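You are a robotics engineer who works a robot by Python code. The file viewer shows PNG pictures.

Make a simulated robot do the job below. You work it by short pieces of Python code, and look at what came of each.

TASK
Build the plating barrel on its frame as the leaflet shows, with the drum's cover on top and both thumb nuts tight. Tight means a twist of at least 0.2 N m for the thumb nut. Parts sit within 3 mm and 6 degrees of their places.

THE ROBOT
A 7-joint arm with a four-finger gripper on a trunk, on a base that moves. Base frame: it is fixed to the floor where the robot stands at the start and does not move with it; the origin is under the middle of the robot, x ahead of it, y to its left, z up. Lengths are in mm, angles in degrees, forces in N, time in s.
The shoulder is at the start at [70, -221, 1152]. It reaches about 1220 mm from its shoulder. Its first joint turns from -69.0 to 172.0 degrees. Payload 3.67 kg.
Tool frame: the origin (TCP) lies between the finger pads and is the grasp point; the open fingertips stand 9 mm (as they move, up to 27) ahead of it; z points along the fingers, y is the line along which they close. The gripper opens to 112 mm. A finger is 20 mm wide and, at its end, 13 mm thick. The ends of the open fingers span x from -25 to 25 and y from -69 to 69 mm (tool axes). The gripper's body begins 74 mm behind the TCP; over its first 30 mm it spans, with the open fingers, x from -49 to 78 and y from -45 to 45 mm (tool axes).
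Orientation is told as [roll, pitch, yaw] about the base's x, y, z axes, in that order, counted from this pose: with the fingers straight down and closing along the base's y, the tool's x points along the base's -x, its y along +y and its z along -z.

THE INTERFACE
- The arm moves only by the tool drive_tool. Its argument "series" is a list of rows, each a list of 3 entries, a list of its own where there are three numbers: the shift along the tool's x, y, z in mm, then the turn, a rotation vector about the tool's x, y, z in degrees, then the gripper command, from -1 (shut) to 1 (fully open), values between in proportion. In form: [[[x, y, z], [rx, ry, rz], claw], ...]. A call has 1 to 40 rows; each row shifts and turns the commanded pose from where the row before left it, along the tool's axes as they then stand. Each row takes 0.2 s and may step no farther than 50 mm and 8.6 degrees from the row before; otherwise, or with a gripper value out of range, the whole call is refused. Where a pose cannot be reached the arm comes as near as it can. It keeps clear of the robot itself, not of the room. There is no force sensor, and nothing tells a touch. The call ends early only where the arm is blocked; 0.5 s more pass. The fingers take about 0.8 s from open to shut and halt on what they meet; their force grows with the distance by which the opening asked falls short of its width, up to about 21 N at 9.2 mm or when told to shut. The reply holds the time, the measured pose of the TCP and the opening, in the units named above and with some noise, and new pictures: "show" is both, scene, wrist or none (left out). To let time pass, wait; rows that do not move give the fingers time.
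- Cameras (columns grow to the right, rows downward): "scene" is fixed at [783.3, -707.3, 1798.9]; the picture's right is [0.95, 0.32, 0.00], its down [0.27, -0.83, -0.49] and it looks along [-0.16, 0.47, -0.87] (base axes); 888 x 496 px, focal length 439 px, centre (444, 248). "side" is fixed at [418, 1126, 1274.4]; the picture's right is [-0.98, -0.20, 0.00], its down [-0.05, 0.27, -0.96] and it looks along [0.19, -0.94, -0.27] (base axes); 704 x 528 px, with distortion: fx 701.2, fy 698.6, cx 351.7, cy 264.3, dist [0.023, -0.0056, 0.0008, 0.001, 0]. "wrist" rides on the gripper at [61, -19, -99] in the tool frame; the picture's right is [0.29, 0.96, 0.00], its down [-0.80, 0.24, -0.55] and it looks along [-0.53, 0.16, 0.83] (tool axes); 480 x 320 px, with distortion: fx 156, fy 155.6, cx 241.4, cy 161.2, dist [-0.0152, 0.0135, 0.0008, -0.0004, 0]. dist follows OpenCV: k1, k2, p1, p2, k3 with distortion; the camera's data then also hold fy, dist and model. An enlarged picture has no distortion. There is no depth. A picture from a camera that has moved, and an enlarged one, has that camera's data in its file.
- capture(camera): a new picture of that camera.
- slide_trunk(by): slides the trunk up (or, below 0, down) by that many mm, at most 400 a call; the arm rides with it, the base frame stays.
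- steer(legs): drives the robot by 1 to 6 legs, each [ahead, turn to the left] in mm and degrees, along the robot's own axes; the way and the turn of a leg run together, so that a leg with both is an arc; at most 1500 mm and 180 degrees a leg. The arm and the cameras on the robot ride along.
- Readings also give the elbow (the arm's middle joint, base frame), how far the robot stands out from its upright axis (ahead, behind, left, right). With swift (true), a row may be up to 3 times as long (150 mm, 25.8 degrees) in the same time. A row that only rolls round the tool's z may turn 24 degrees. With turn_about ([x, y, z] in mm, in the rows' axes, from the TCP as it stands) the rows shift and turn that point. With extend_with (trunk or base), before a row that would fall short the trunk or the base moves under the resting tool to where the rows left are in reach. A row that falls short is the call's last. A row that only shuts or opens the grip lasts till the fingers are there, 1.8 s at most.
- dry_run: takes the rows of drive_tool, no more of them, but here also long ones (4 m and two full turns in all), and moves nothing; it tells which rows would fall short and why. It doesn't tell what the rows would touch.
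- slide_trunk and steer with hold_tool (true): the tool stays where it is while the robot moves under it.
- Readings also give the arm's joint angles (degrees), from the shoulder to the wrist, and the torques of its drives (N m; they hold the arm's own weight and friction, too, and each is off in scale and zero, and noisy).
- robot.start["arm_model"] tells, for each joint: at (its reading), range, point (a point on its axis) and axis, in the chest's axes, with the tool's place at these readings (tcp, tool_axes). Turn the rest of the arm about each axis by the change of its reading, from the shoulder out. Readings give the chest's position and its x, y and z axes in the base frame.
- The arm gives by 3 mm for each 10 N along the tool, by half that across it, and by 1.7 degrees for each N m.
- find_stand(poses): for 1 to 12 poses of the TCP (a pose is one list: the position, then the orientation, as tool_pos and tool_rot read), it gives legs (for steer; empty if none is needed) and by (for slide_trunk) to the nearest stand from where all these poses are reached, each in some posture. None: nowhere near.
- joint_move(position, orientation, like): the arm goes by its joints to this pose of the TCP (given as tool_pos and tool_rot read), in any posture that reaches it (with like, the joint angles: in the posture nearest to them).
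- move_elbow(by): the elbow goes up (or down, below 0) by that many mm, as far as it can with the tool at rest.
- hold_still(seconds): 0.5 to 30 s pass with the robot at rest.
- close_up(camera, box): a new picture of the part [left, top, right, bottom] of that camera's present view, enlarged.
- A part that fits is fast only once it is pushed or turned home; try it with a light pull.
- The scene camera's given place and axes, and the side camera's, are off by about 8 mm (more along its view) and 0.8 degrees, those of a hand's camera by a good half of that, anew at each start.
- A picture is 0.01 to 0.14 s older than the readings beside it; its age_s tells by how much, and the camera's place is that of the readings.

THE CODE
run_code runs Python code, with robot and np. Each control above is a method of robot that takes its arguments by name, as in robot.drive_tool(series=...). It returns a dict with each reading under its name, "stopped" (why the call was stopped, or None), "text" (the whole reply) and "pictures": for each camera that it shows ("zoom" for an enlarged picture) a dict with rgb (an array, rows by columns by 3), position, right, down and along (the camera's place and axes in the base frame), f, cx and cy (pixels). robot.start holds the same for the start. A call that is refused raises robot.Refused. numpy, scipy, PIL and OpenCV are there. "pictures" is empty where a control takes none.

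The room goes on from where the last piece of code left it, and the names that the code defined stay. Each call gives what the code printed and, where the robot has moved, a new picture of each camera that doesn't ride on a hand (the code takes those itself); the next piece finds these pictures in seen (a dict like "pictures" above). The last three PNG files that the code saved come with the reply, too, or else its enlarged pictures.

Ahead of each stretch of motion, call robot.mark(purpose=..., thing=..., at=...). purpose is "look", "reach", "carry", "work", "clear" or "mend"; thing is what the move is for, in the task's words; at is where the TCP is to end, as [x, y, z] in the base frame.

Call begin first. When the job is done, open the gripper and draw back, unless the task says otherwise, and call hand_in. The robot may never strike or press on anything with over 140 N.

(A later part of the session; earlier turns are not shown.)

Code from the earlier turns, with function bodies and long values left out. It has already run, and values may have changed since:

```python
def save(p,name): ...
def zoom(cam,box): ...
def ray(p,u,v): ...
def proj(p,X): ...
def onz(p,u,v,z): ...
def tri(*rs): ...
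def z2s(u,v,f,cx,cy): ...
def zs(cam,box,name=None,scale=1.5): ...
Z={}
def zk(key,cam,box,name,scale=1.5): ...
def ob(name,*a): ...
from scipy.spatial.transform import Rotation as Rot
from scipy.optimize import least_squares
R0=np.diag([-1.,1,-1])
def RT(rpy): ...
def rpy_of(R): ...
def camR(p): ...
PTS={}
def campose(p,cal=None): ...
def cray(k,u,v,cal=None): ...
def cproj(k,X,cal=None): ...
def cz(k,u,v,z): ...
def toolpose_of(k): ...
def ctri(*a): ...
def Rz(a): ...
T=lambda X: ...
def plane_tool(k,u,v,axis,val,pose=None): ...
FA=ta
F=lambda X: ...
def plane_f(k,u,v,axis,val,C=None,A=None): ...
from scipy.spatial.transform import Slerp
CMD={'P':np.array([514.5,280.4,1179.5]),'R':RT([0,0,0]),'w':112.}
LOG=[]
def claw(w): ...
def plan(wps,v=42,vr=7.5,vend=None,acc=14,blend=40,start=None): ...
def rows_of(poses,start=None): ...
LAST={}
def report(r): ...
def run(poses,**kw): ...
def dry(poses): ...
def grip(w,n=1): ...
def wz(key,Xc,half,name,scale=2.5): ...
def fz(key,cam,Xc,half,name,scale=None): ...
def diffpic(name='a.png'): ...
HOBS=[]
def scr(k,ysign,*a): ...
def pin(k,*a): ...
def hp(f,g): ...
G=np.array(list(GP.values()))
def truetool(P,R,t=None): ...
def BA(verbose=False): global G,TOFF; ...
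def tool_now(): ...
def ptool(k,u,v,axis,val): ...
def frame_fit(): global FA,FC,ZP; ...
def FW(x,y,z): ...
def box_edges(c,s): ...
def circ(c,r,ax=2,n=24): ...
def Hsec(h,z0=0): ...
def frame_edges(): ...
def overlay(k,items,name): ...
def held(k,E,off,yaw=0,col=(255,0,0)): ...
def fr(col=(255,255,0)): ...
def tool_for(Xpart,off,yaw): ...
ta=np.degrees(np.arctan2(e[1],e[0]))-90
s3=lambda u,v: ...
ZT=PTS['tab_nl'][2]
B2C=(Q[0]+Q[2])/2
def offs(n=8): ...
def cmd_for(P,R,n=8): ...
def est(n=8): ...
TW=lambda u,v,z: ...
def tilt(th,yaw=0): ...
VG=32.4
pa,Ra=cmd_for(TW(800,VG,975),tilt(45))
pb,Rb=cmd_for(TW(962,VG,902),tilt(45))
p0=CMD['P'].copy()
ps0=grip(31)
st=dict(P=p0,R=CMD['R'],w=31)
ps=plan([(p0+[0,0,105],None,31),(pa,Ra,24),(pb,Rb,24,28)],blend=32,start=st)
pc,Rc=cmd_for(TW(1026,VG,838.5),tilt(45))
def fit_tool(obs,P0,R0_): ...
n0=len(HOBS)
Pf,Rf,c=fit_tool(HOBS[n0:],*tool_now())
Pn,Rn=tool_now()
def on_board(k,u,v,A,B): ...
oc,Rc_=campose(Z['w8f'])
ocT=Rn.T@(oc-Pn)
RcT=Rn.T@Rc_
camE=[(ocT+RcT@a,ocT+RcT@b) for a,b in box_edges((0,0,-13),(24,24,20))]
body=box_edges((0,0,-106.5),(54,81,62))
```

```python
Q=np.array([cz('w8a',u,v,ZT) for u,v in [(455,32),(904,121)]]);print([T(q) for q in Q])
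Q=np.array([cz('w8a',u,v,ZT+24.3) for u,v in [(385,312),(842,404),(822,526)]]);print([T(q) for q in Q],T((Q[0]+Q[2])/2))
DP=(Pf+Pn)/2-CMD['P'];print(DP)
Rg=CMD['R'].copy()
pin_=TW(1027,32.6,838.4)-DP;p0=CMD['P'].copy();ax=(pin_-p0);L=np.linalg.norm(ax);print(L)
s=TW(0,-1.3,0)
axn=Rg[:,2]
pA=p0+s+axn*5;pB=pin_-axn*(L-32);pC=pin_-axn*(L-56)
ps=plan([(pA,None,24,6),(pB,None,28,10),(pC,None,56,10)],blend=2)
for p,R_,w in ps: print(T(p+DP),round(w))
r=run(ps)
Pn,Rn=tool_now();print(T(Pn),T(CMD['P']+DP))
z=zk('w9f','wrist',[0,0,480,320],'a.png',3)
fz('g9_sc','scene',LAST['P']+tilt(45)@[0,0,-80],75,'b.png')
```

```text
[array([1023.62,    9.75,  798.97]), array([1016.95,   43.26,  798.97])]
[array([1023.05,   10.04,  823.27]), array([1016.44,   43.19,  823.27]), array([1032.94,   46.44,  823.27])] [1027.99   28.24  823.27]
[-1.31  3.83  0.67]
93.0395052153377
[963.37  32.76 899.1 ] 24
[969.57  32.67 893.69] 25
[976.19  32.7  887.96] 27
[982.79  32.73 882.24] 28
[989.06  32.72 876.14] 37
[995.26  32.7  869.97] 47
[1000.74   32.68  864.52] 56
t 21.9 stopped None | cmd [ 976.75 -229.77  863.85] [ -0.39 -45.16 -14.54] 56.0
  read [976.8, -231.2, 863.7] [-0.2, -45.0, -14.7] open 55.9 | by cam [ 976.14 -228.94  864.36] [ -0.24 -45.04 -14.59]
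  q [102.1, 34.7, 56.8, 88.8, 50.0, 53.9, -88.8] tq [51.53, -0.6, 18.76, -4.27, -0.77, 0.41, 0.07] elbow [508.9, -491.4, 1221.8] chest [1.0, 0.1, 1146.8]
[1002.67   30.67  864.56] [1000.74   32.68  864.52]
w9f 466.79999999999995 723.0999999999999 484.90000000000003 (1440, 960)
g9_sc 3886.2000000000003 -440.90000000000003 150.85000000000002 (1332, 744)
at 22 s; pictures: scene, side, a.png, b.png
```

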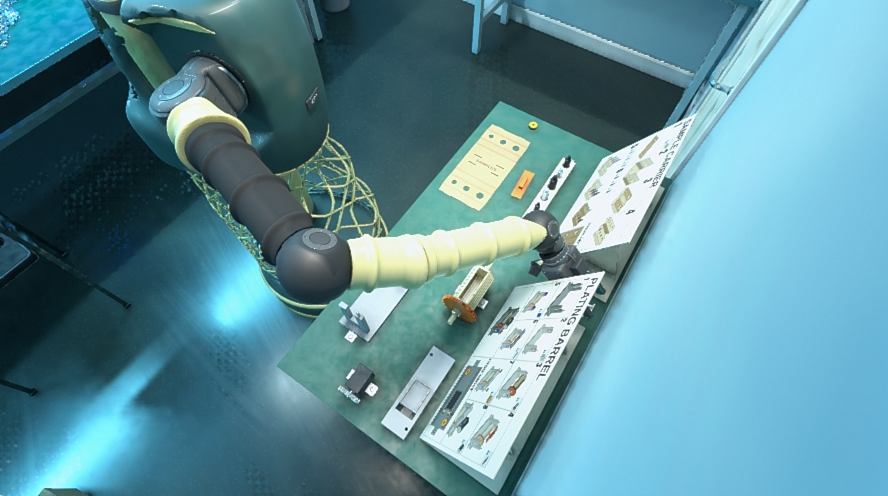

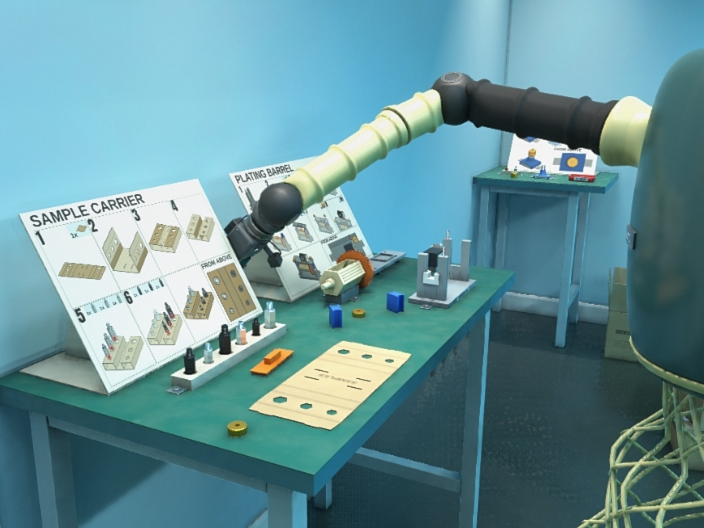

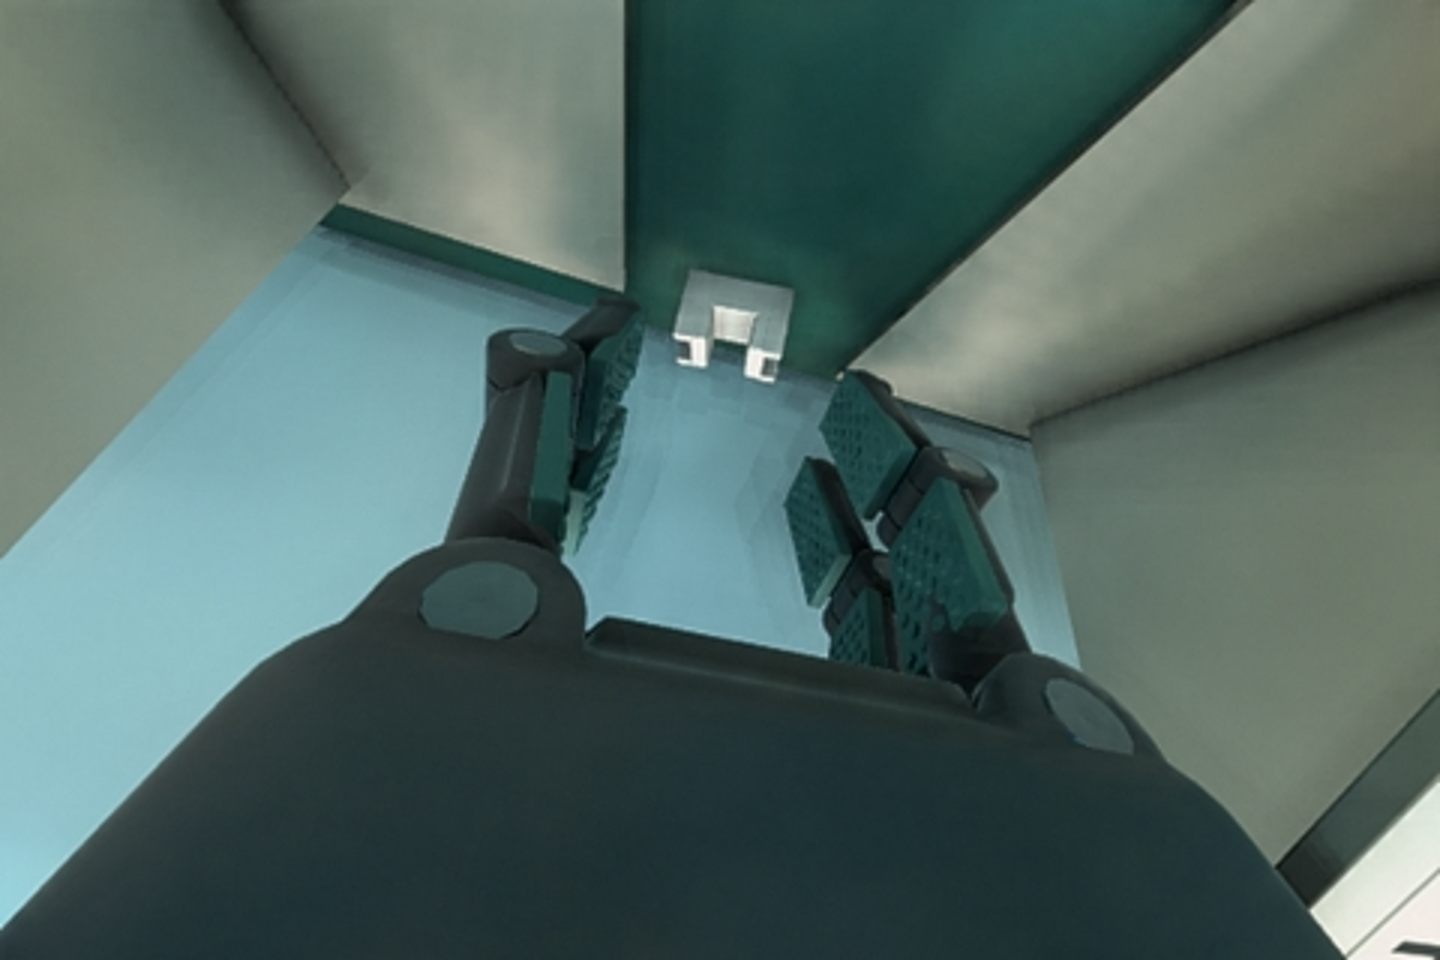

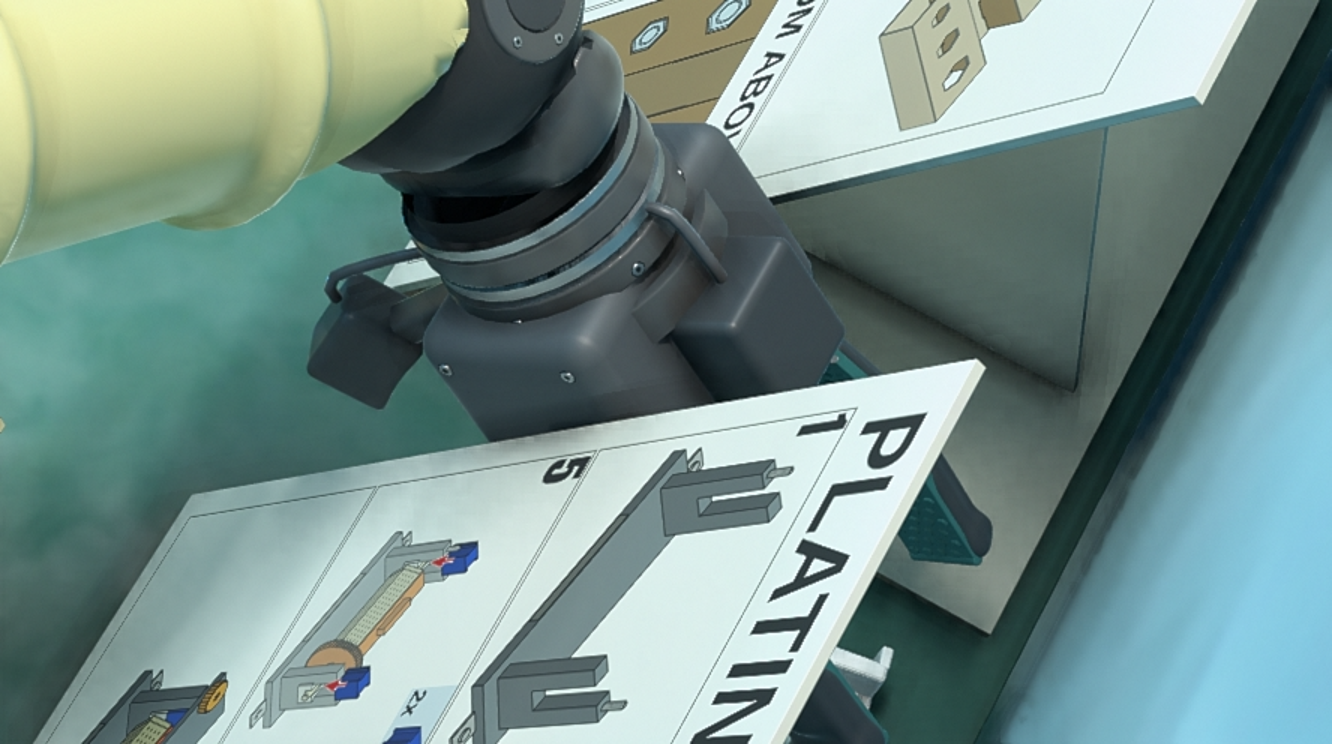

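```python
print('foot edges',[T(cz('w9f',u,v,ZT+3)) for u,v in [(624,0),(623,280),(1252,0),(860,357)]])
for f,u,v in [(('s',1,-1,2),445,370),(('s',-1,-1,2),568,377)]: print(cproj('g9_sc',Pn+Rn@hp(f,G)),(u,v))
DP=Pn-CMD['P'];print(DP)
pin_=TW(1027.5,32.3,838.2)-DP;p0=CMD['P'].copy()
r=run(plan([(p0+TW(0,1.5,0)+axn*5,None,56,7),(pin_,None,56,10)],blend=2))
Pn,Rn=tool_now();print(T(Pn),T(CMD['P']+DP))
wz('w10',B2C+[0,0,-10],60,'a.png')
fz('g10_sc','scene',LAST['P']+tilt(45)@[0,0,-60],75,'b.png')
```

```text
foot edges [array([955.71, -11.89, 801.97]), array([1036.62,  -11.91,  801.97]), array([924.65,  76.22, 801.97]), array([1037.38,   77.06,  801.97])]
[[446.88 369.68]] (445, 370)
[[568.76 376.37]] (568, 377)
[0.04 1.38 0.71]
t 23.1 stopped None | cmd [1001.16 -234.58  837.49] [ -0.39 -45.16 -14.54] 56.0
  read [1001.2, -235.1, 836.9] [-0.2, -45.0, -14.8] open 55.9 | by cam [1001.7  -233.4   837.62] [ -0.1  -44.96 -14.8 ]
  q [99.7, 32.5, 56.2, 83.5, 50.1, 50.9, -89.5] tq [53.38, -0.76, 18.52, -4.06, -0.73, 0.32, 0.11] elbow [522.9, -475.7, 1204.6] chest [1.2, 0.1, 1146.8]
[1028.51   32.94  837.83] [1027.5   32.3  838.2]
w10 1547.0 594.0 792.5 (1200, 800)
g10_sc 3886.2000000000003 -538.25 9.100000000000001 (1332, 744)
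at 23 s; pictures: scene, side, a.png, b.png
```

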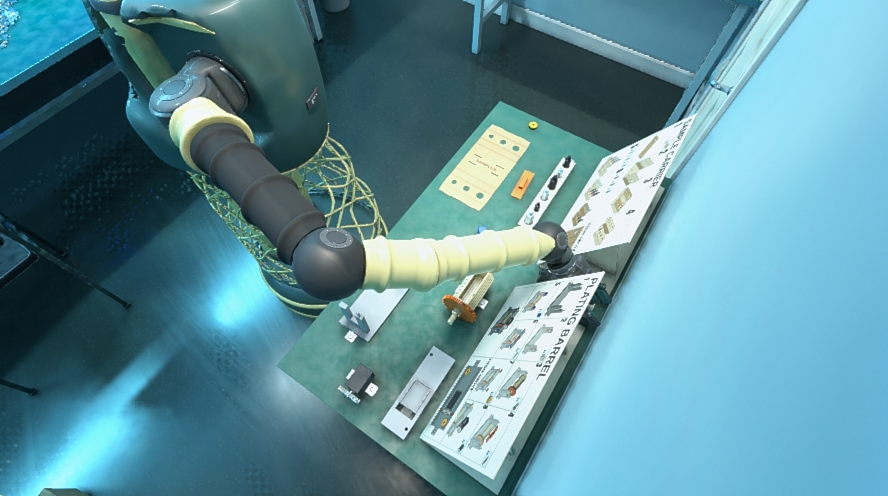

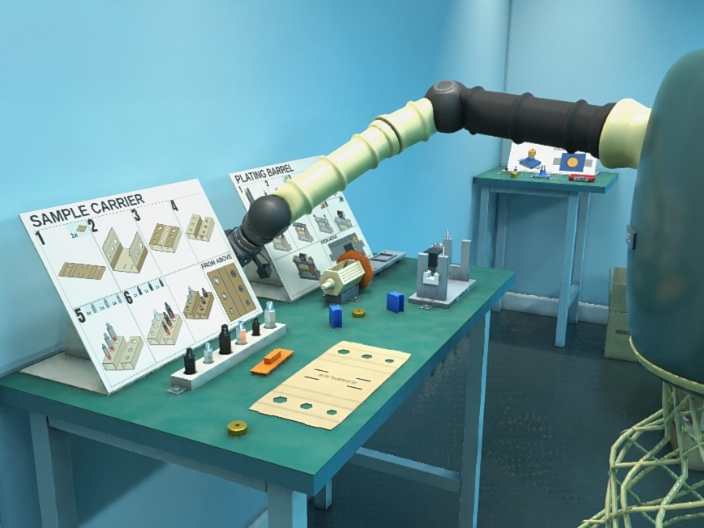

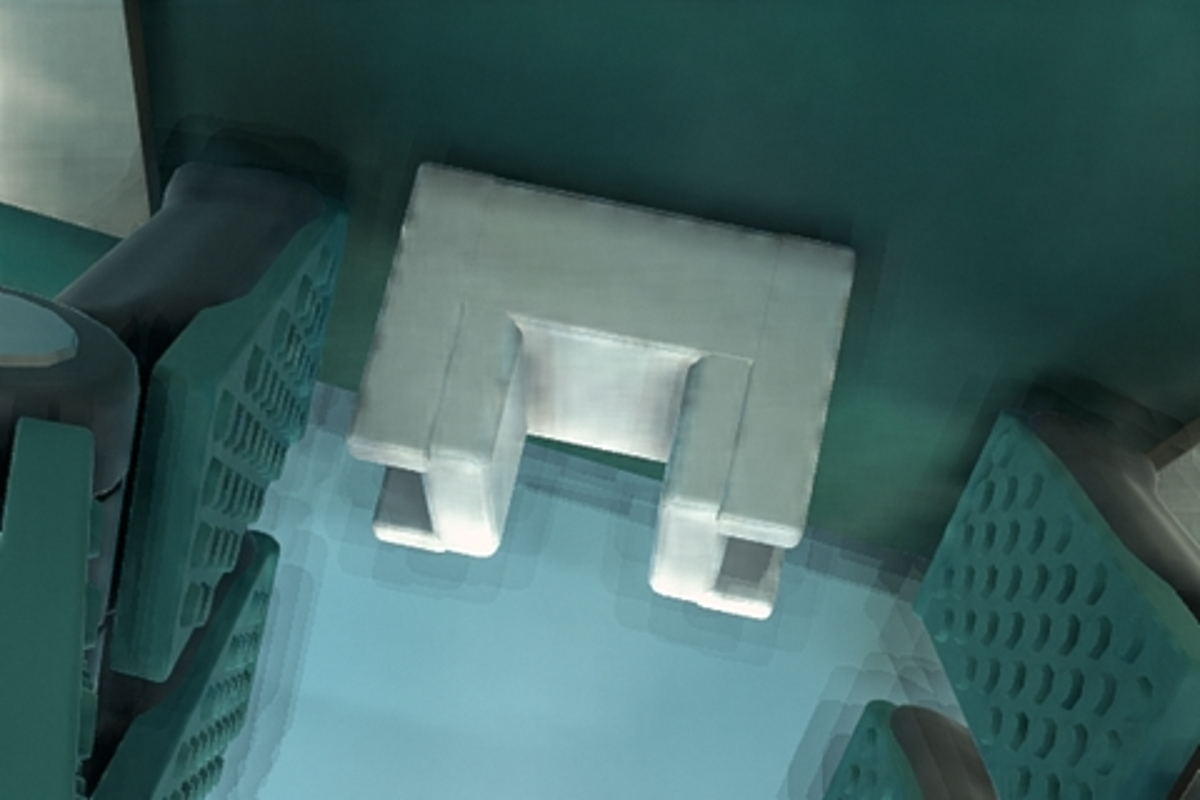

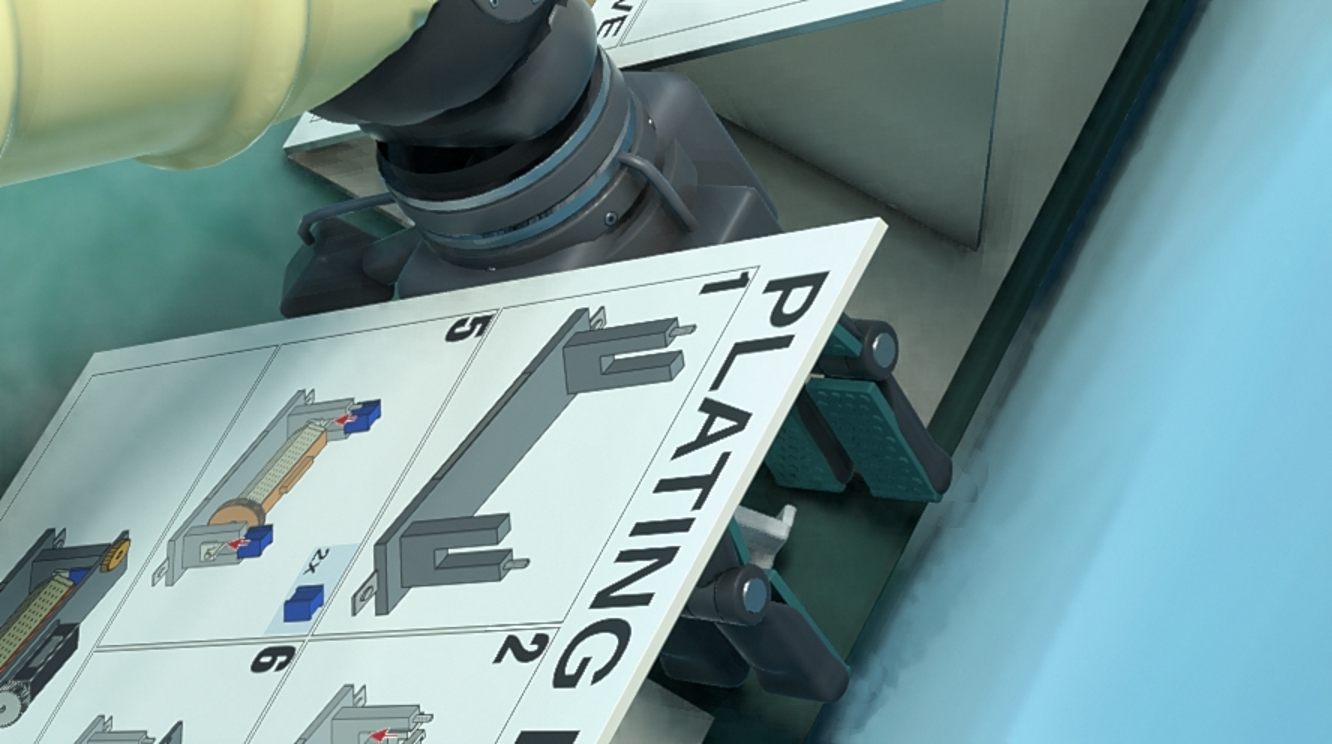

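```python
r=run(grip(42)+grip(34)+grip(25))
wz('w11',B2C+[0,0,-10],60,'a.png')
fz('g11_sc','scene',B2C,45,'b.png')
```

```text
t 24.5 stopped None | cmd [1001.16 -234.58  837.49] [ -0.39 -45.16 -14.54] 25
  read [1001.2, -234.7, 836.2] [0.0, -45.0, -14.8] open 36.2 | by cam [1000.04 -232.95  837.47] [  0.23 -44.94 -14.91]
  q [99.8, 32.7, 56.3, 83.6, 50.1, 50.8, -89.4] tq [52.07, -0.01, 16.69, -4.52, -0.41, 0.56, 0.01] elbow [520.9, -476.4, 1205.2] chest [1.1, 0.3, 1146.8]
w11 1548.5 603.75 783.0 (1200, 800)
g11_sc 6400.799999999999 -1449.0500000000002 -510.34999999999997 (1332, 744)
at 25 s; pictures: scene, side, a.png, b.png
```

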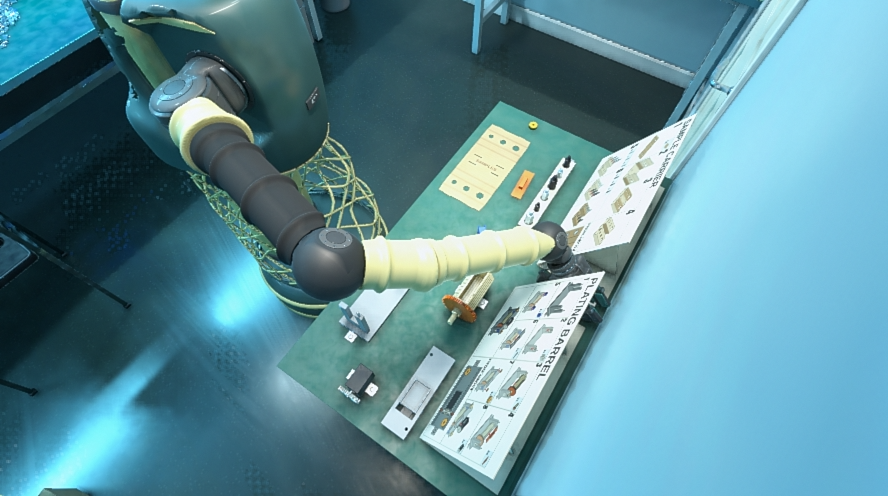

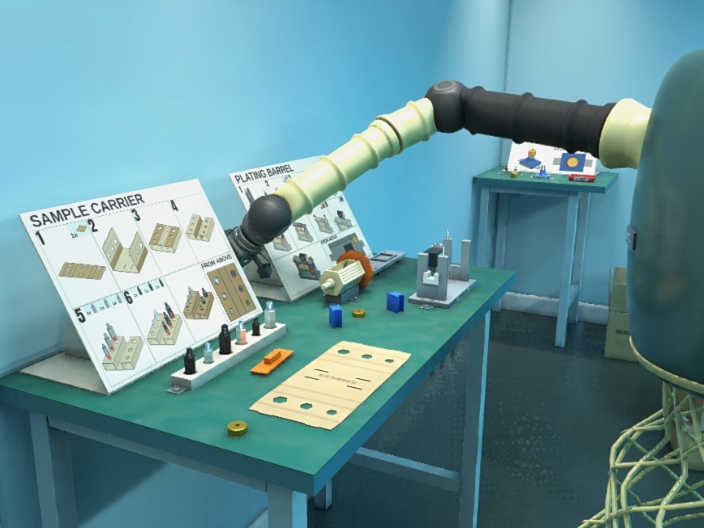

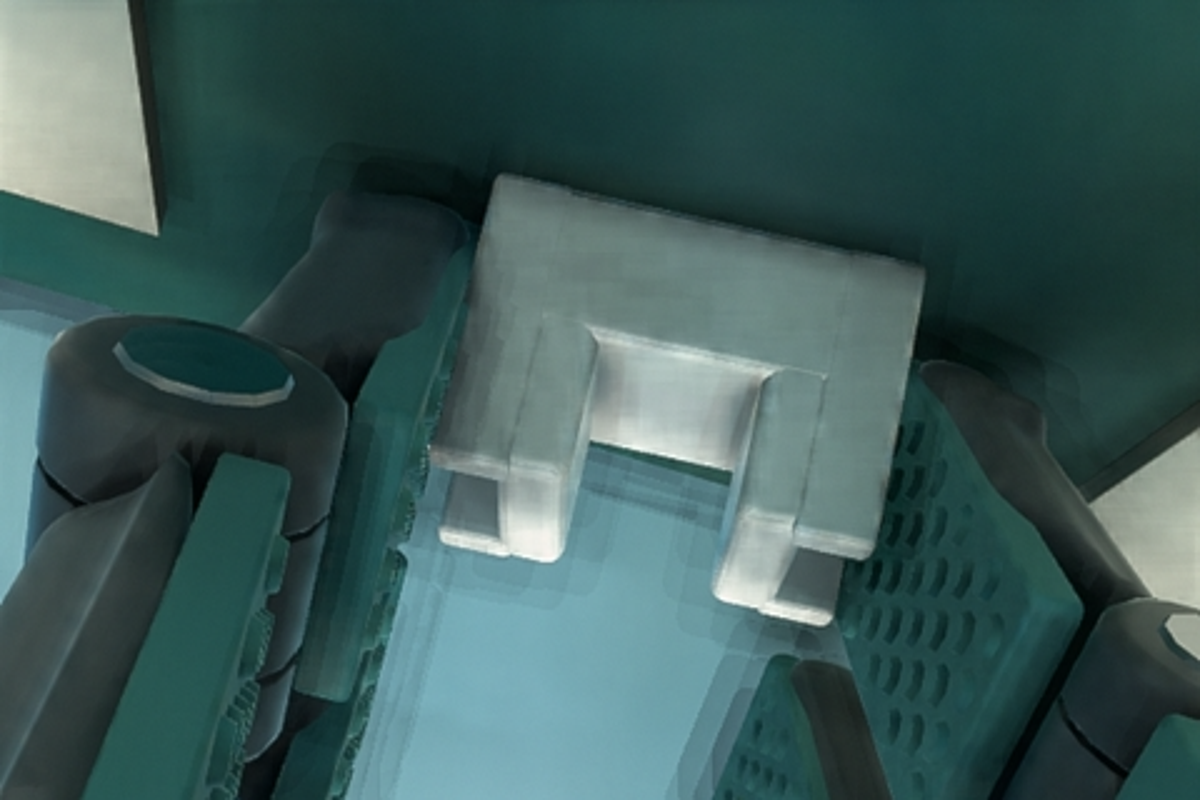

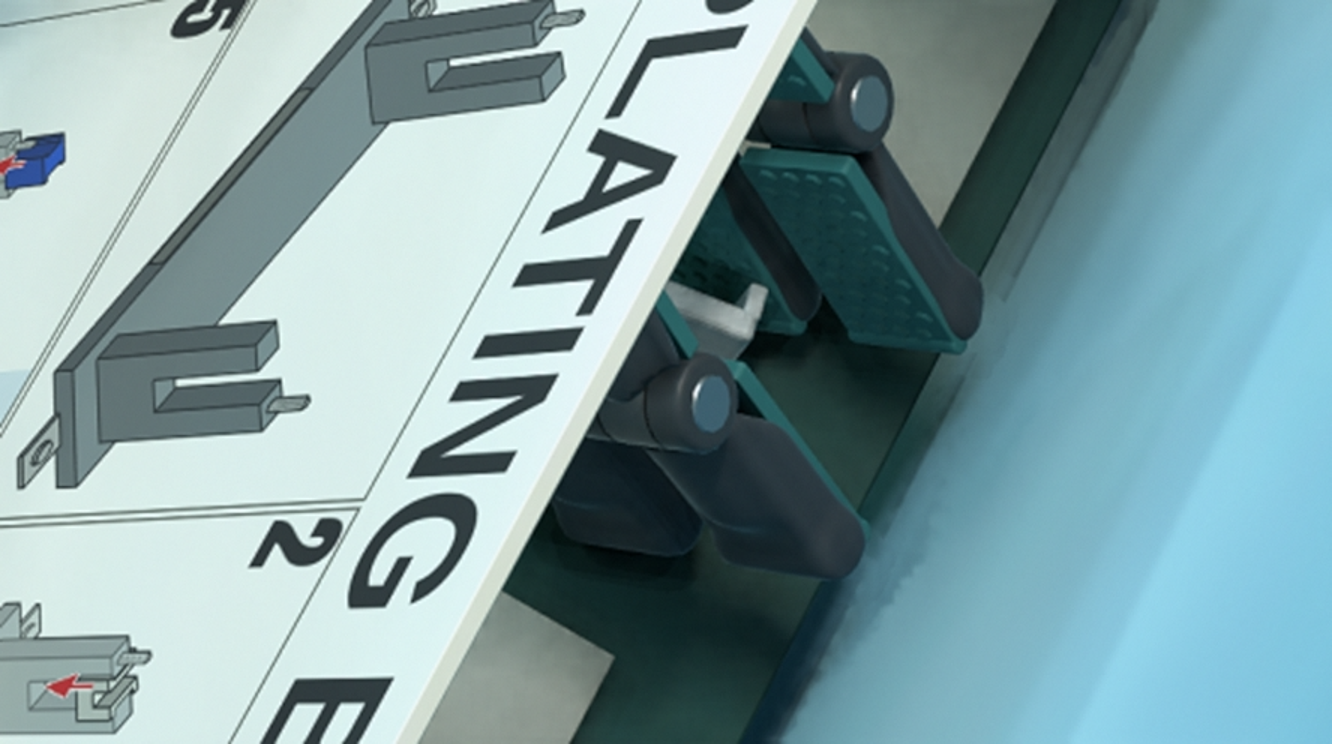

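```python
p0=CMD['P'].copy();pd=p0+TW(840-1027.5,0,0.3)
robot.mark(purpose='carry',thing='second bearing',at=pd.round().tolist())
ps=plan([(p0+TW(-14,-0.3,14),None,None,10),(p0+TW(-100,-0.3,16),None,None,14),(pd+TW(12,0,14),None,None,18),(pd+[0,0,3],None,None,8)],blend=12)
dry(ps)
r=run(ps)
Pn,Rn=tool_now();print(T(Pn))
wz('w12',Pn+[0,0,-25],60,'a.png')
fz('g12_sd','side',Pn+[0,0,-10],50,'b.png')
```

```text
15 rows; every row is in reach
t 27.9 stopped None | cmd [ 819.98 -186.33  840.79] [ -0.39 -45.16 -14.54] 25.0
  read [820.3, -186.6, 840.4] [-0.1, -45.1, -14.8] open 36.2 | by cam [ 819.22 -185.49  841.72] [  0.06 -44.99 -14.93]
  q [102.9, 39.6, 55.6, 111.8, 39.9, 66.8, -73.3] tq [44.72, -1.45, 18.43, -1.3, -0.71, 0.46, -0.04] elbow [486.0, -530.9, 1223.9] chest [-1.2, 0.0, 1148.3]
[839.86  32.28 841.92]
w12 1547.0 534.25 772.5 (1200, 800)
g12_sd 9779.6 1648.3 103.1 (1408, 1050)
at 28 s; pictures: scene, side, a.png, b.png
```

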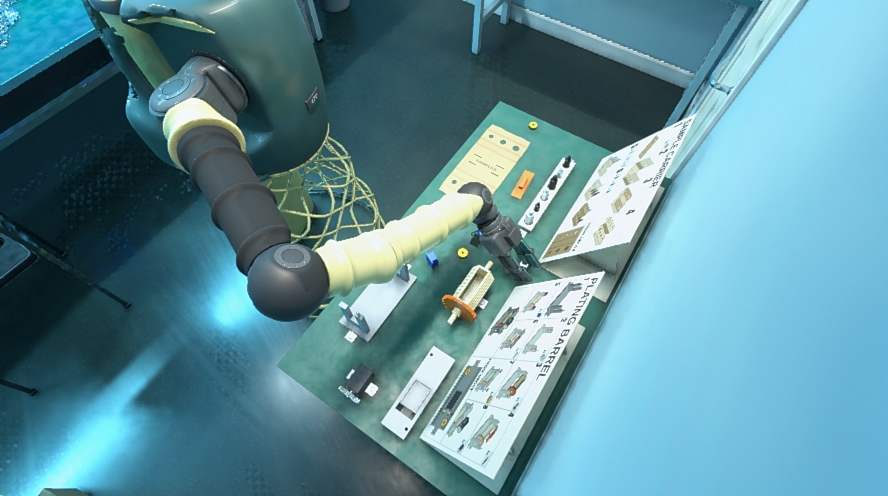

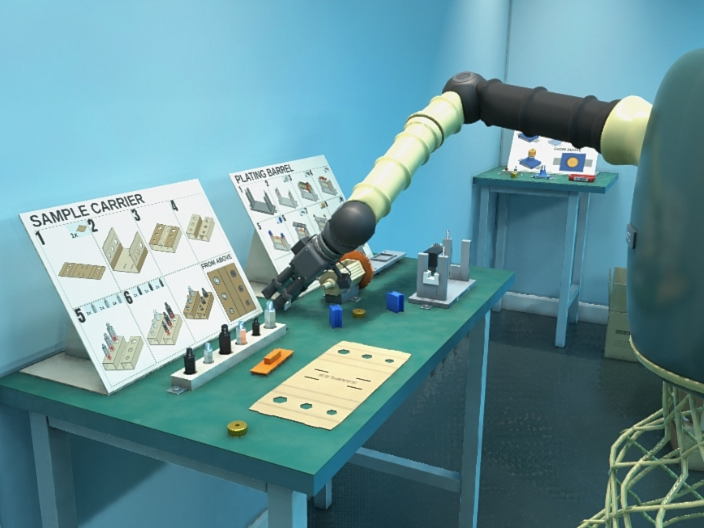

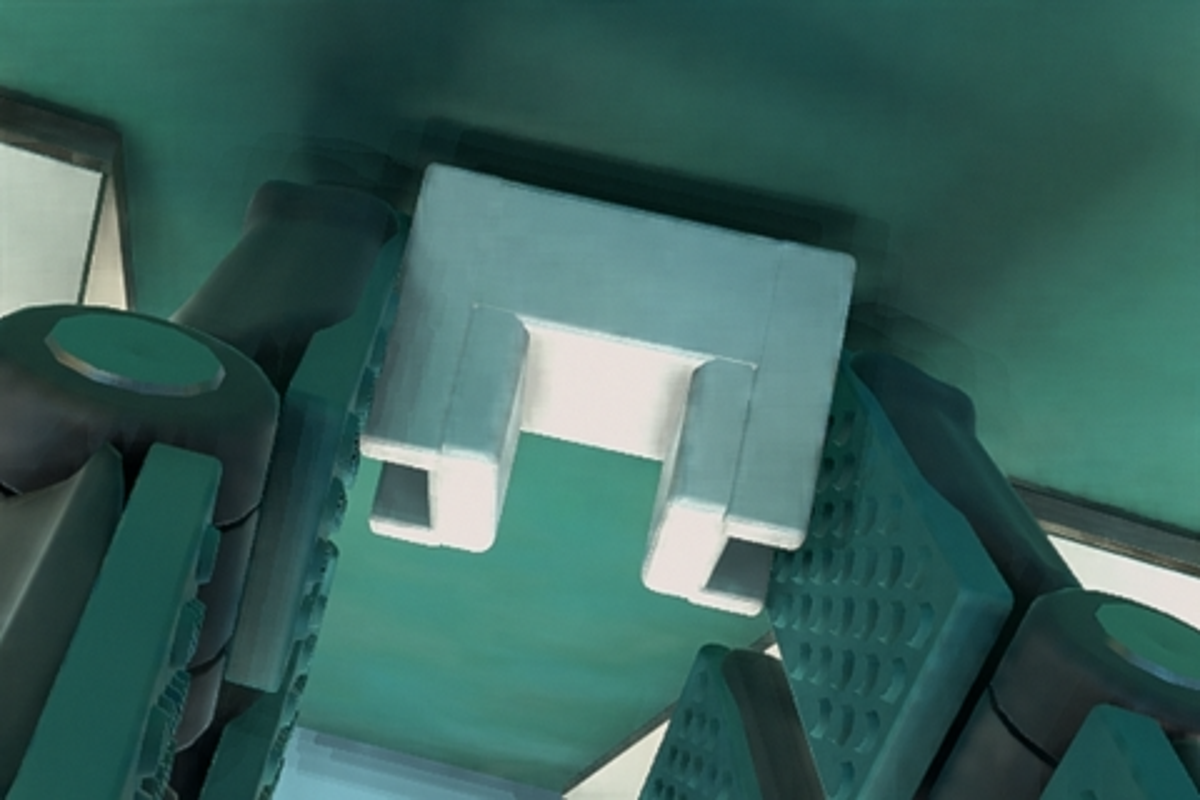

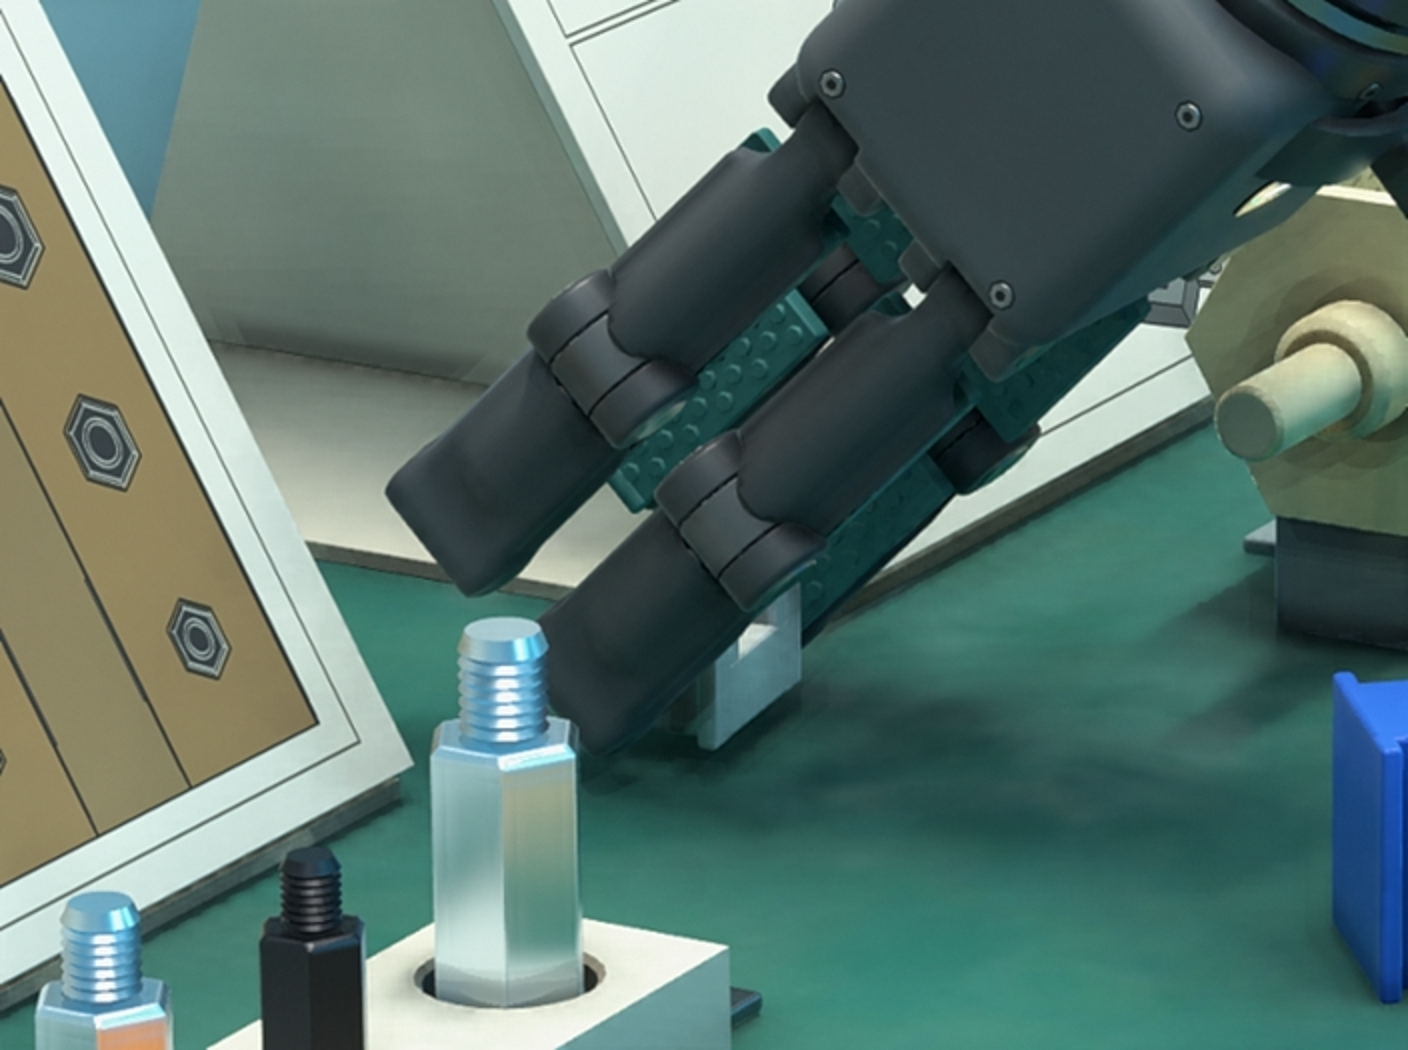

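```python
r=run(plan([(CMD['P']+[0,0,-3.7],None,None,4)])+[(CMD['P']+[0,0,-3.7],CMD['R'],46)])
Pn,Rn=tool_now();print(T(Pn))
wz('w13',Pn+[0,0,-25],60,'a.png')
fz('g13_sc','scene',Pn+[0,0,-10],40,'b.png')
```

```text
t 28.6 stopped None | cmd [ 819.98 -186.33  837.09] [ -0.39 -45.16 -14.54] 46
  read [821.9, -187.6, 838.0] [-0.6, -45.4, -14.4] open 46.1 | by cam [ 820.23 -185.39  837.88] [ -0.45 -45.28 -14.47]
  q [102.7, 39.3, 55.3, 111.6, 39.4, 67.0, -73.0] tq [43.74, -1.66, 18.34, -0.61, -0.73, 0.54, 0.04] elbow [483.9, -529.1, 1218.3] chest [-1.5, 0.1, 1148.3]
[840.8   32.63 838.08]
w13 1547.0 524.25 772.5 (1200, 800)
g13_sc 7254.299999999999 -623.3 49.900000000000006 (1332, 744)
at 29 s; pictures: scene, side, a.png, b.png
```

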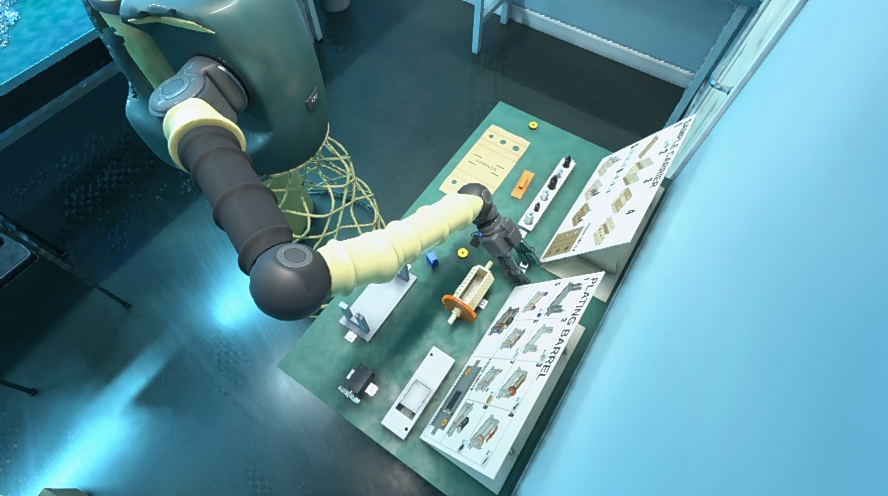

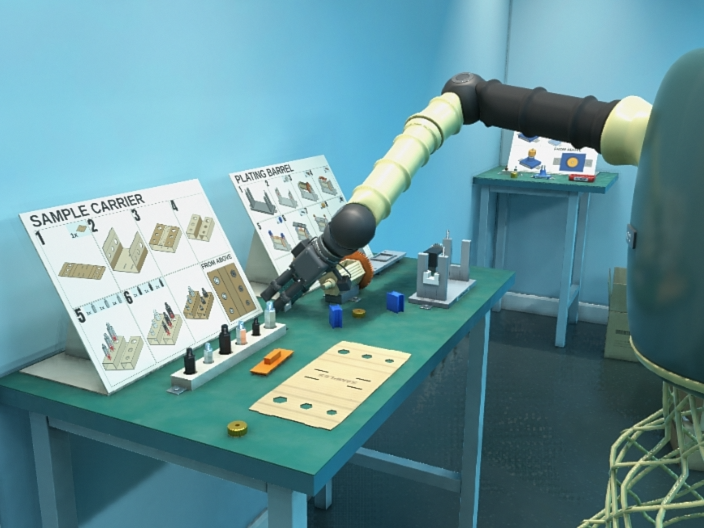

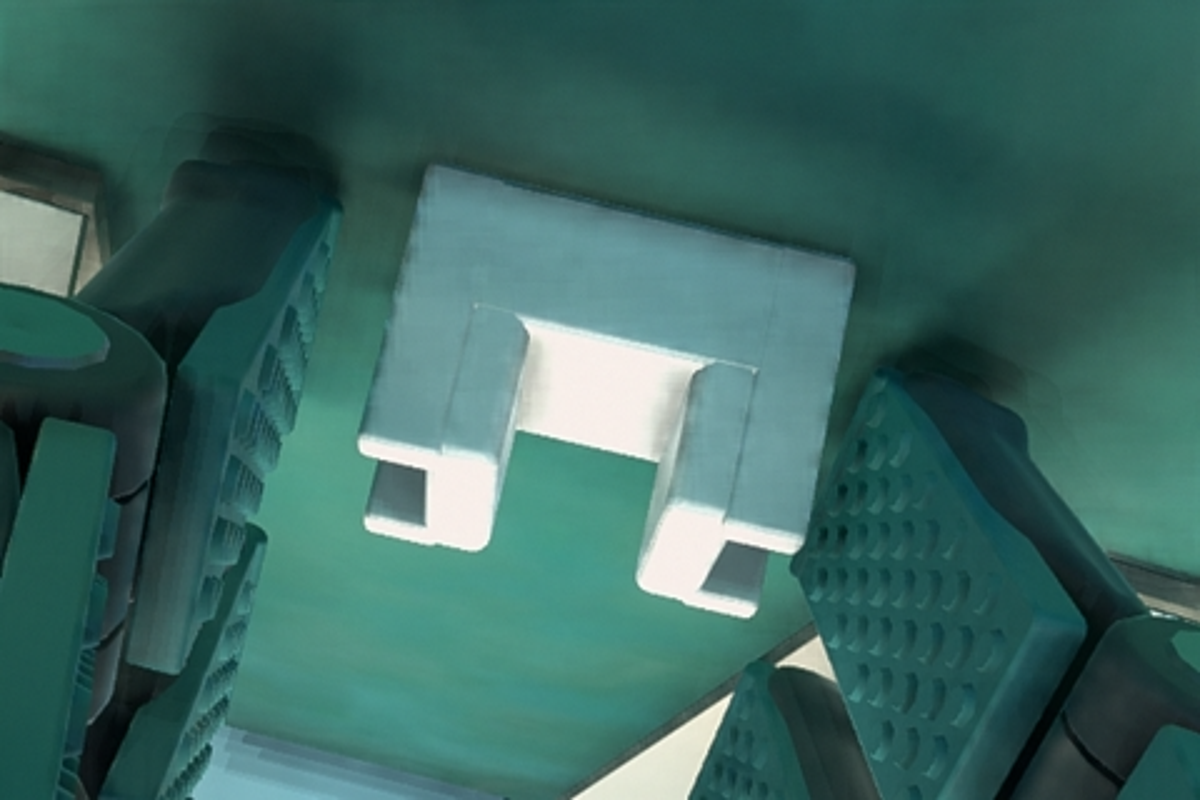

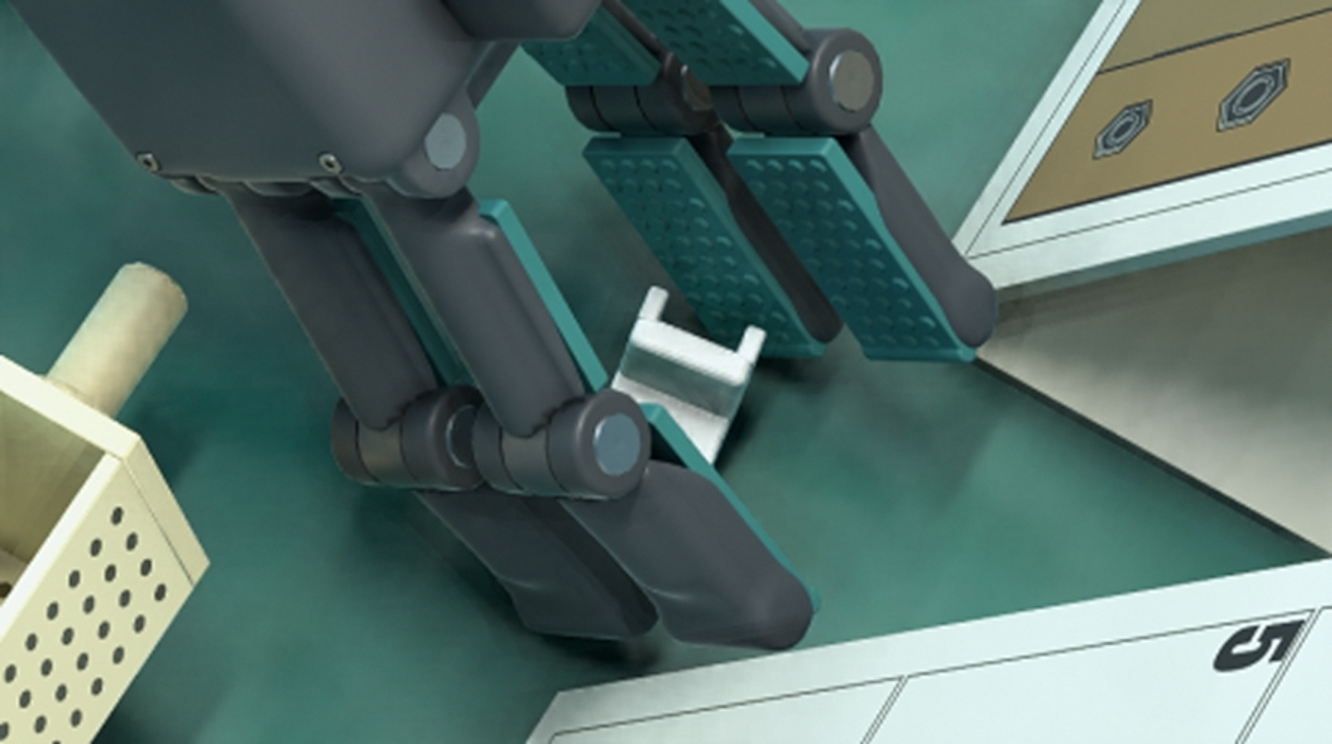

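```python
Q=np.array([cz('w13',u,v,ZT+24.3) for u,v in [(359,443),(364,523),(798,546),(756,610)]]);B2C=Q.mean(0);e=Q[2]+Q[3]-Q[0]-Q[1];B2A=np.degrees(np.arctan2(e[1],e[0]));print(Q,T(B2C),B2A)
Q2=np.array([cz('g13_sc',u,v,ZT+24.3) for u,v in [(659,288),(757,328)]]);print(Q2)
def boxpts(c,s,step=6):
    g=[np.linspace(-h/2,h/2,max(2,int(h/step)+1)) for h in s];P=np.stack(np.meshgrid(*g),-1).reshape(-1,3)
    return P[(np.abs(np.abs(P)-np.array(s)/2)<1e-6).any(1)]+c
HB=np.vstack([boxpts((0,0,-106.5),(54,81,62)),boxpts((-38,0,-102),(24,36,38)),ocT+boxpts((0,0,-13),(26,26,22))@RcT.T,boxpts((0,0,-160),(66,66,46),10),boxpts((0,0,-221),(80,80,80),12)])
def handpts(w):
    ky=w/2+13.5;kz=-76.4+np.sqrt(55.2**2-(ky-28.5)**2);P=[HB]
    for sy in(-1,1):
        for sx in(-1,1):
            P.append(boxpts((sx*15,sy*(w/2+6.5),kz+26),(20,13,42),5));P.append(boxpts((sx*15,sy*ky,kz),(22,16,16),6))
            for t in np.linspace(0,1,6): P.append(boxpts((sx*15,sy*(28.5+t*(ky-28.5)-1.5),-76.4+t*(kz+76.4)),(20,18,6),10))
    return np.vstack(P)
def sd_box(P,c,R,s):
    q=np.abs((P-c)@R)-np.array(s)/2;return np.linalg.norm(np.maximum(q,0),axis=1)+np.minimum(q.max(1),0)
Rb=Rz(ta)@Rot.from_euler('y',30,degrees=True).as_matrix()
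OB={'PB':((PTS['PBbl']+PTS['PBtl'])/2+TW(2,-210,-1),Rb,(4,420,300)),'SC':((PTS['SCbr']+PTS['SCtr'])/2+TW(2,210,-1),Rb,(4,420,300)),
    'table':(TW(700,0,ZT-20),Rz(ta),(800,1200,40)),'wall':(TW(1130,0,1000),Rz(ta),(100,3000,2000)),
    'shaft':(TW(770.3,-24,847.4),Rz(ta),(12,35,12)),'drum':(TW(770.3,-92,847.4),Rz(ta),(60,102,52)),'gear':(TW(770.3,-148,847.4),Rz(ta),(100,9,100)),
    'k2':(np.array([696.3,-116.8,ZT+19]),Rz(-65.3),(33.3,18.5,38)),'k1':(np.array([595.7,-230.7,ZT+19]),Rz(-40.8),(33.3,18.5,38)),
    'rack':(TW(783,287,ZT+35),Rz(ta),(40,280,70)),
    'postsL':(FW(0,80,ZP-38),Rz(FA),(65,12,116)),'postsR':(FW(0,-80,ZP-38),Rz(FA),(65,12,116))}
def clear(ps,skip=(),extra=None,dp=np.array([0.5,1.6,0])):
    out={}
    for i,(p,R_,w) in enumerate(ps):
        H=handpts(w if extra is None else max(w,extra[1]))
        if extra is not None: H=np.vstack([H,extra[0]])
        P=p+dp+H@R_.T
        for n,o in OB.items():
            if n in skip: continue
            d=sd_box(P,*o).min()
            if n not in out or d<out[n][0]: out[n]=(round(float(d),1),i)
    print('clear',{k:v for k,v in out.items() if v[0]<30})
OB['b2']=(np.array([B2C[0],B2C[1],ZT+12.2]),Rz(B2A),(33.3,18.5,24.4))
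yaw2=B2A-180
pg,Rg=cmd_for([B2C[0],B2C[1],ZT+35.6],[0,0,yaw2]);p0=CMD['P'].copy()
Rm=Slerp([0,1],Rot.from_matrix([CMD['R'],Rg]))
ps=plan([(p0+TW(-16,0,34),None,46),(pg+TW(-8,0,42),Rg,36),(pg+[0,0,32],Rg,34)],blend=14,vr=8.3)
clear(ps);dry(ps)
```

```text
[[ 812.38 -201.07  823.27]
 [ 828.83 -203.17  823.27]
 [ 816.63 -167.54  823.27]
 [ 832.09 -169.17  823.27]] [842.45  32.66 823.27] 83.65272010828892
[[ 815.06 -167.4   823.27]
 [ 830.96 -169.31  823.27]]
clear {'PB': (9.1, 0), 'SC': (18.0, 0), 'table': (14.4, 0), 'shaft': (13.5, 0), 'drum': (29.1, 0), 'b2': (5.4, 0)}
15 rows; every row is in reach
at 29 s; pictures: scene, side
```

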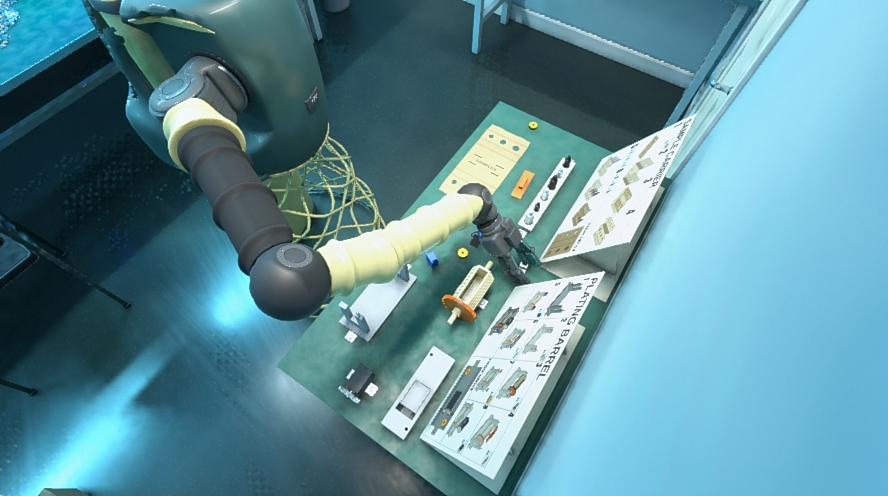

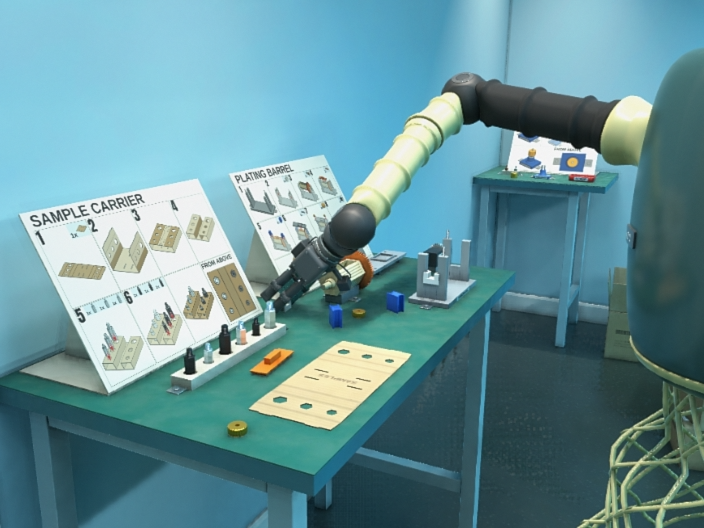

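```python
ps=plan([(p0+TW(-16,0,34),None,46),(pg+TW(-6,0,40),Rg,35),(pg,Rg,33,14)],blend=14,vr=8.3)
clear(ps)
robot.mark(purpose='reach',thing='second bearing',at=pg.round().tolist())
r=run(ps)
Pn,Rn=tool_now();print(Pn,rpy_of(Rn))
wz('w14',Pn+[0,0,-15],50,'a.png')
```

```text
clear {'PB': (9.3, 0), 'SC': (14.5, 16), 'table': (9.1, 16), 'shaft': (13.7, 0), 'drum': (29.1, 0), 'b2': (5.4, 0)}
t 32.6 stopped None | cmd [ 822.35 -187.29  834.02] [  0.06  -0.26 -96.39] 33.0
  read [823.1, -188.2, 834.0] [0.1, -0.2, -96.4] open 33.4 | by cam [ 823.22 -185.09  835.11] [  0.19  -0.14 -96.28]
  q [94.0, 39.0, 73.8, 90.1, 92.9, 76.5, -33.4] tq [50.1, 0.9, 20.26, -0.91, 0.28, 0.25, 0.05] elbow [496.5, -522.4, 1168.4] chest [-1.3, 0.1, 1147.9]
[ 823.86 -185.66  834.91] [  0.24  -0.11 -96.33]
w14 1853.75 593.0 600.5 (1200, 800)
at 33 s; pictures: scene, side, a.png
```

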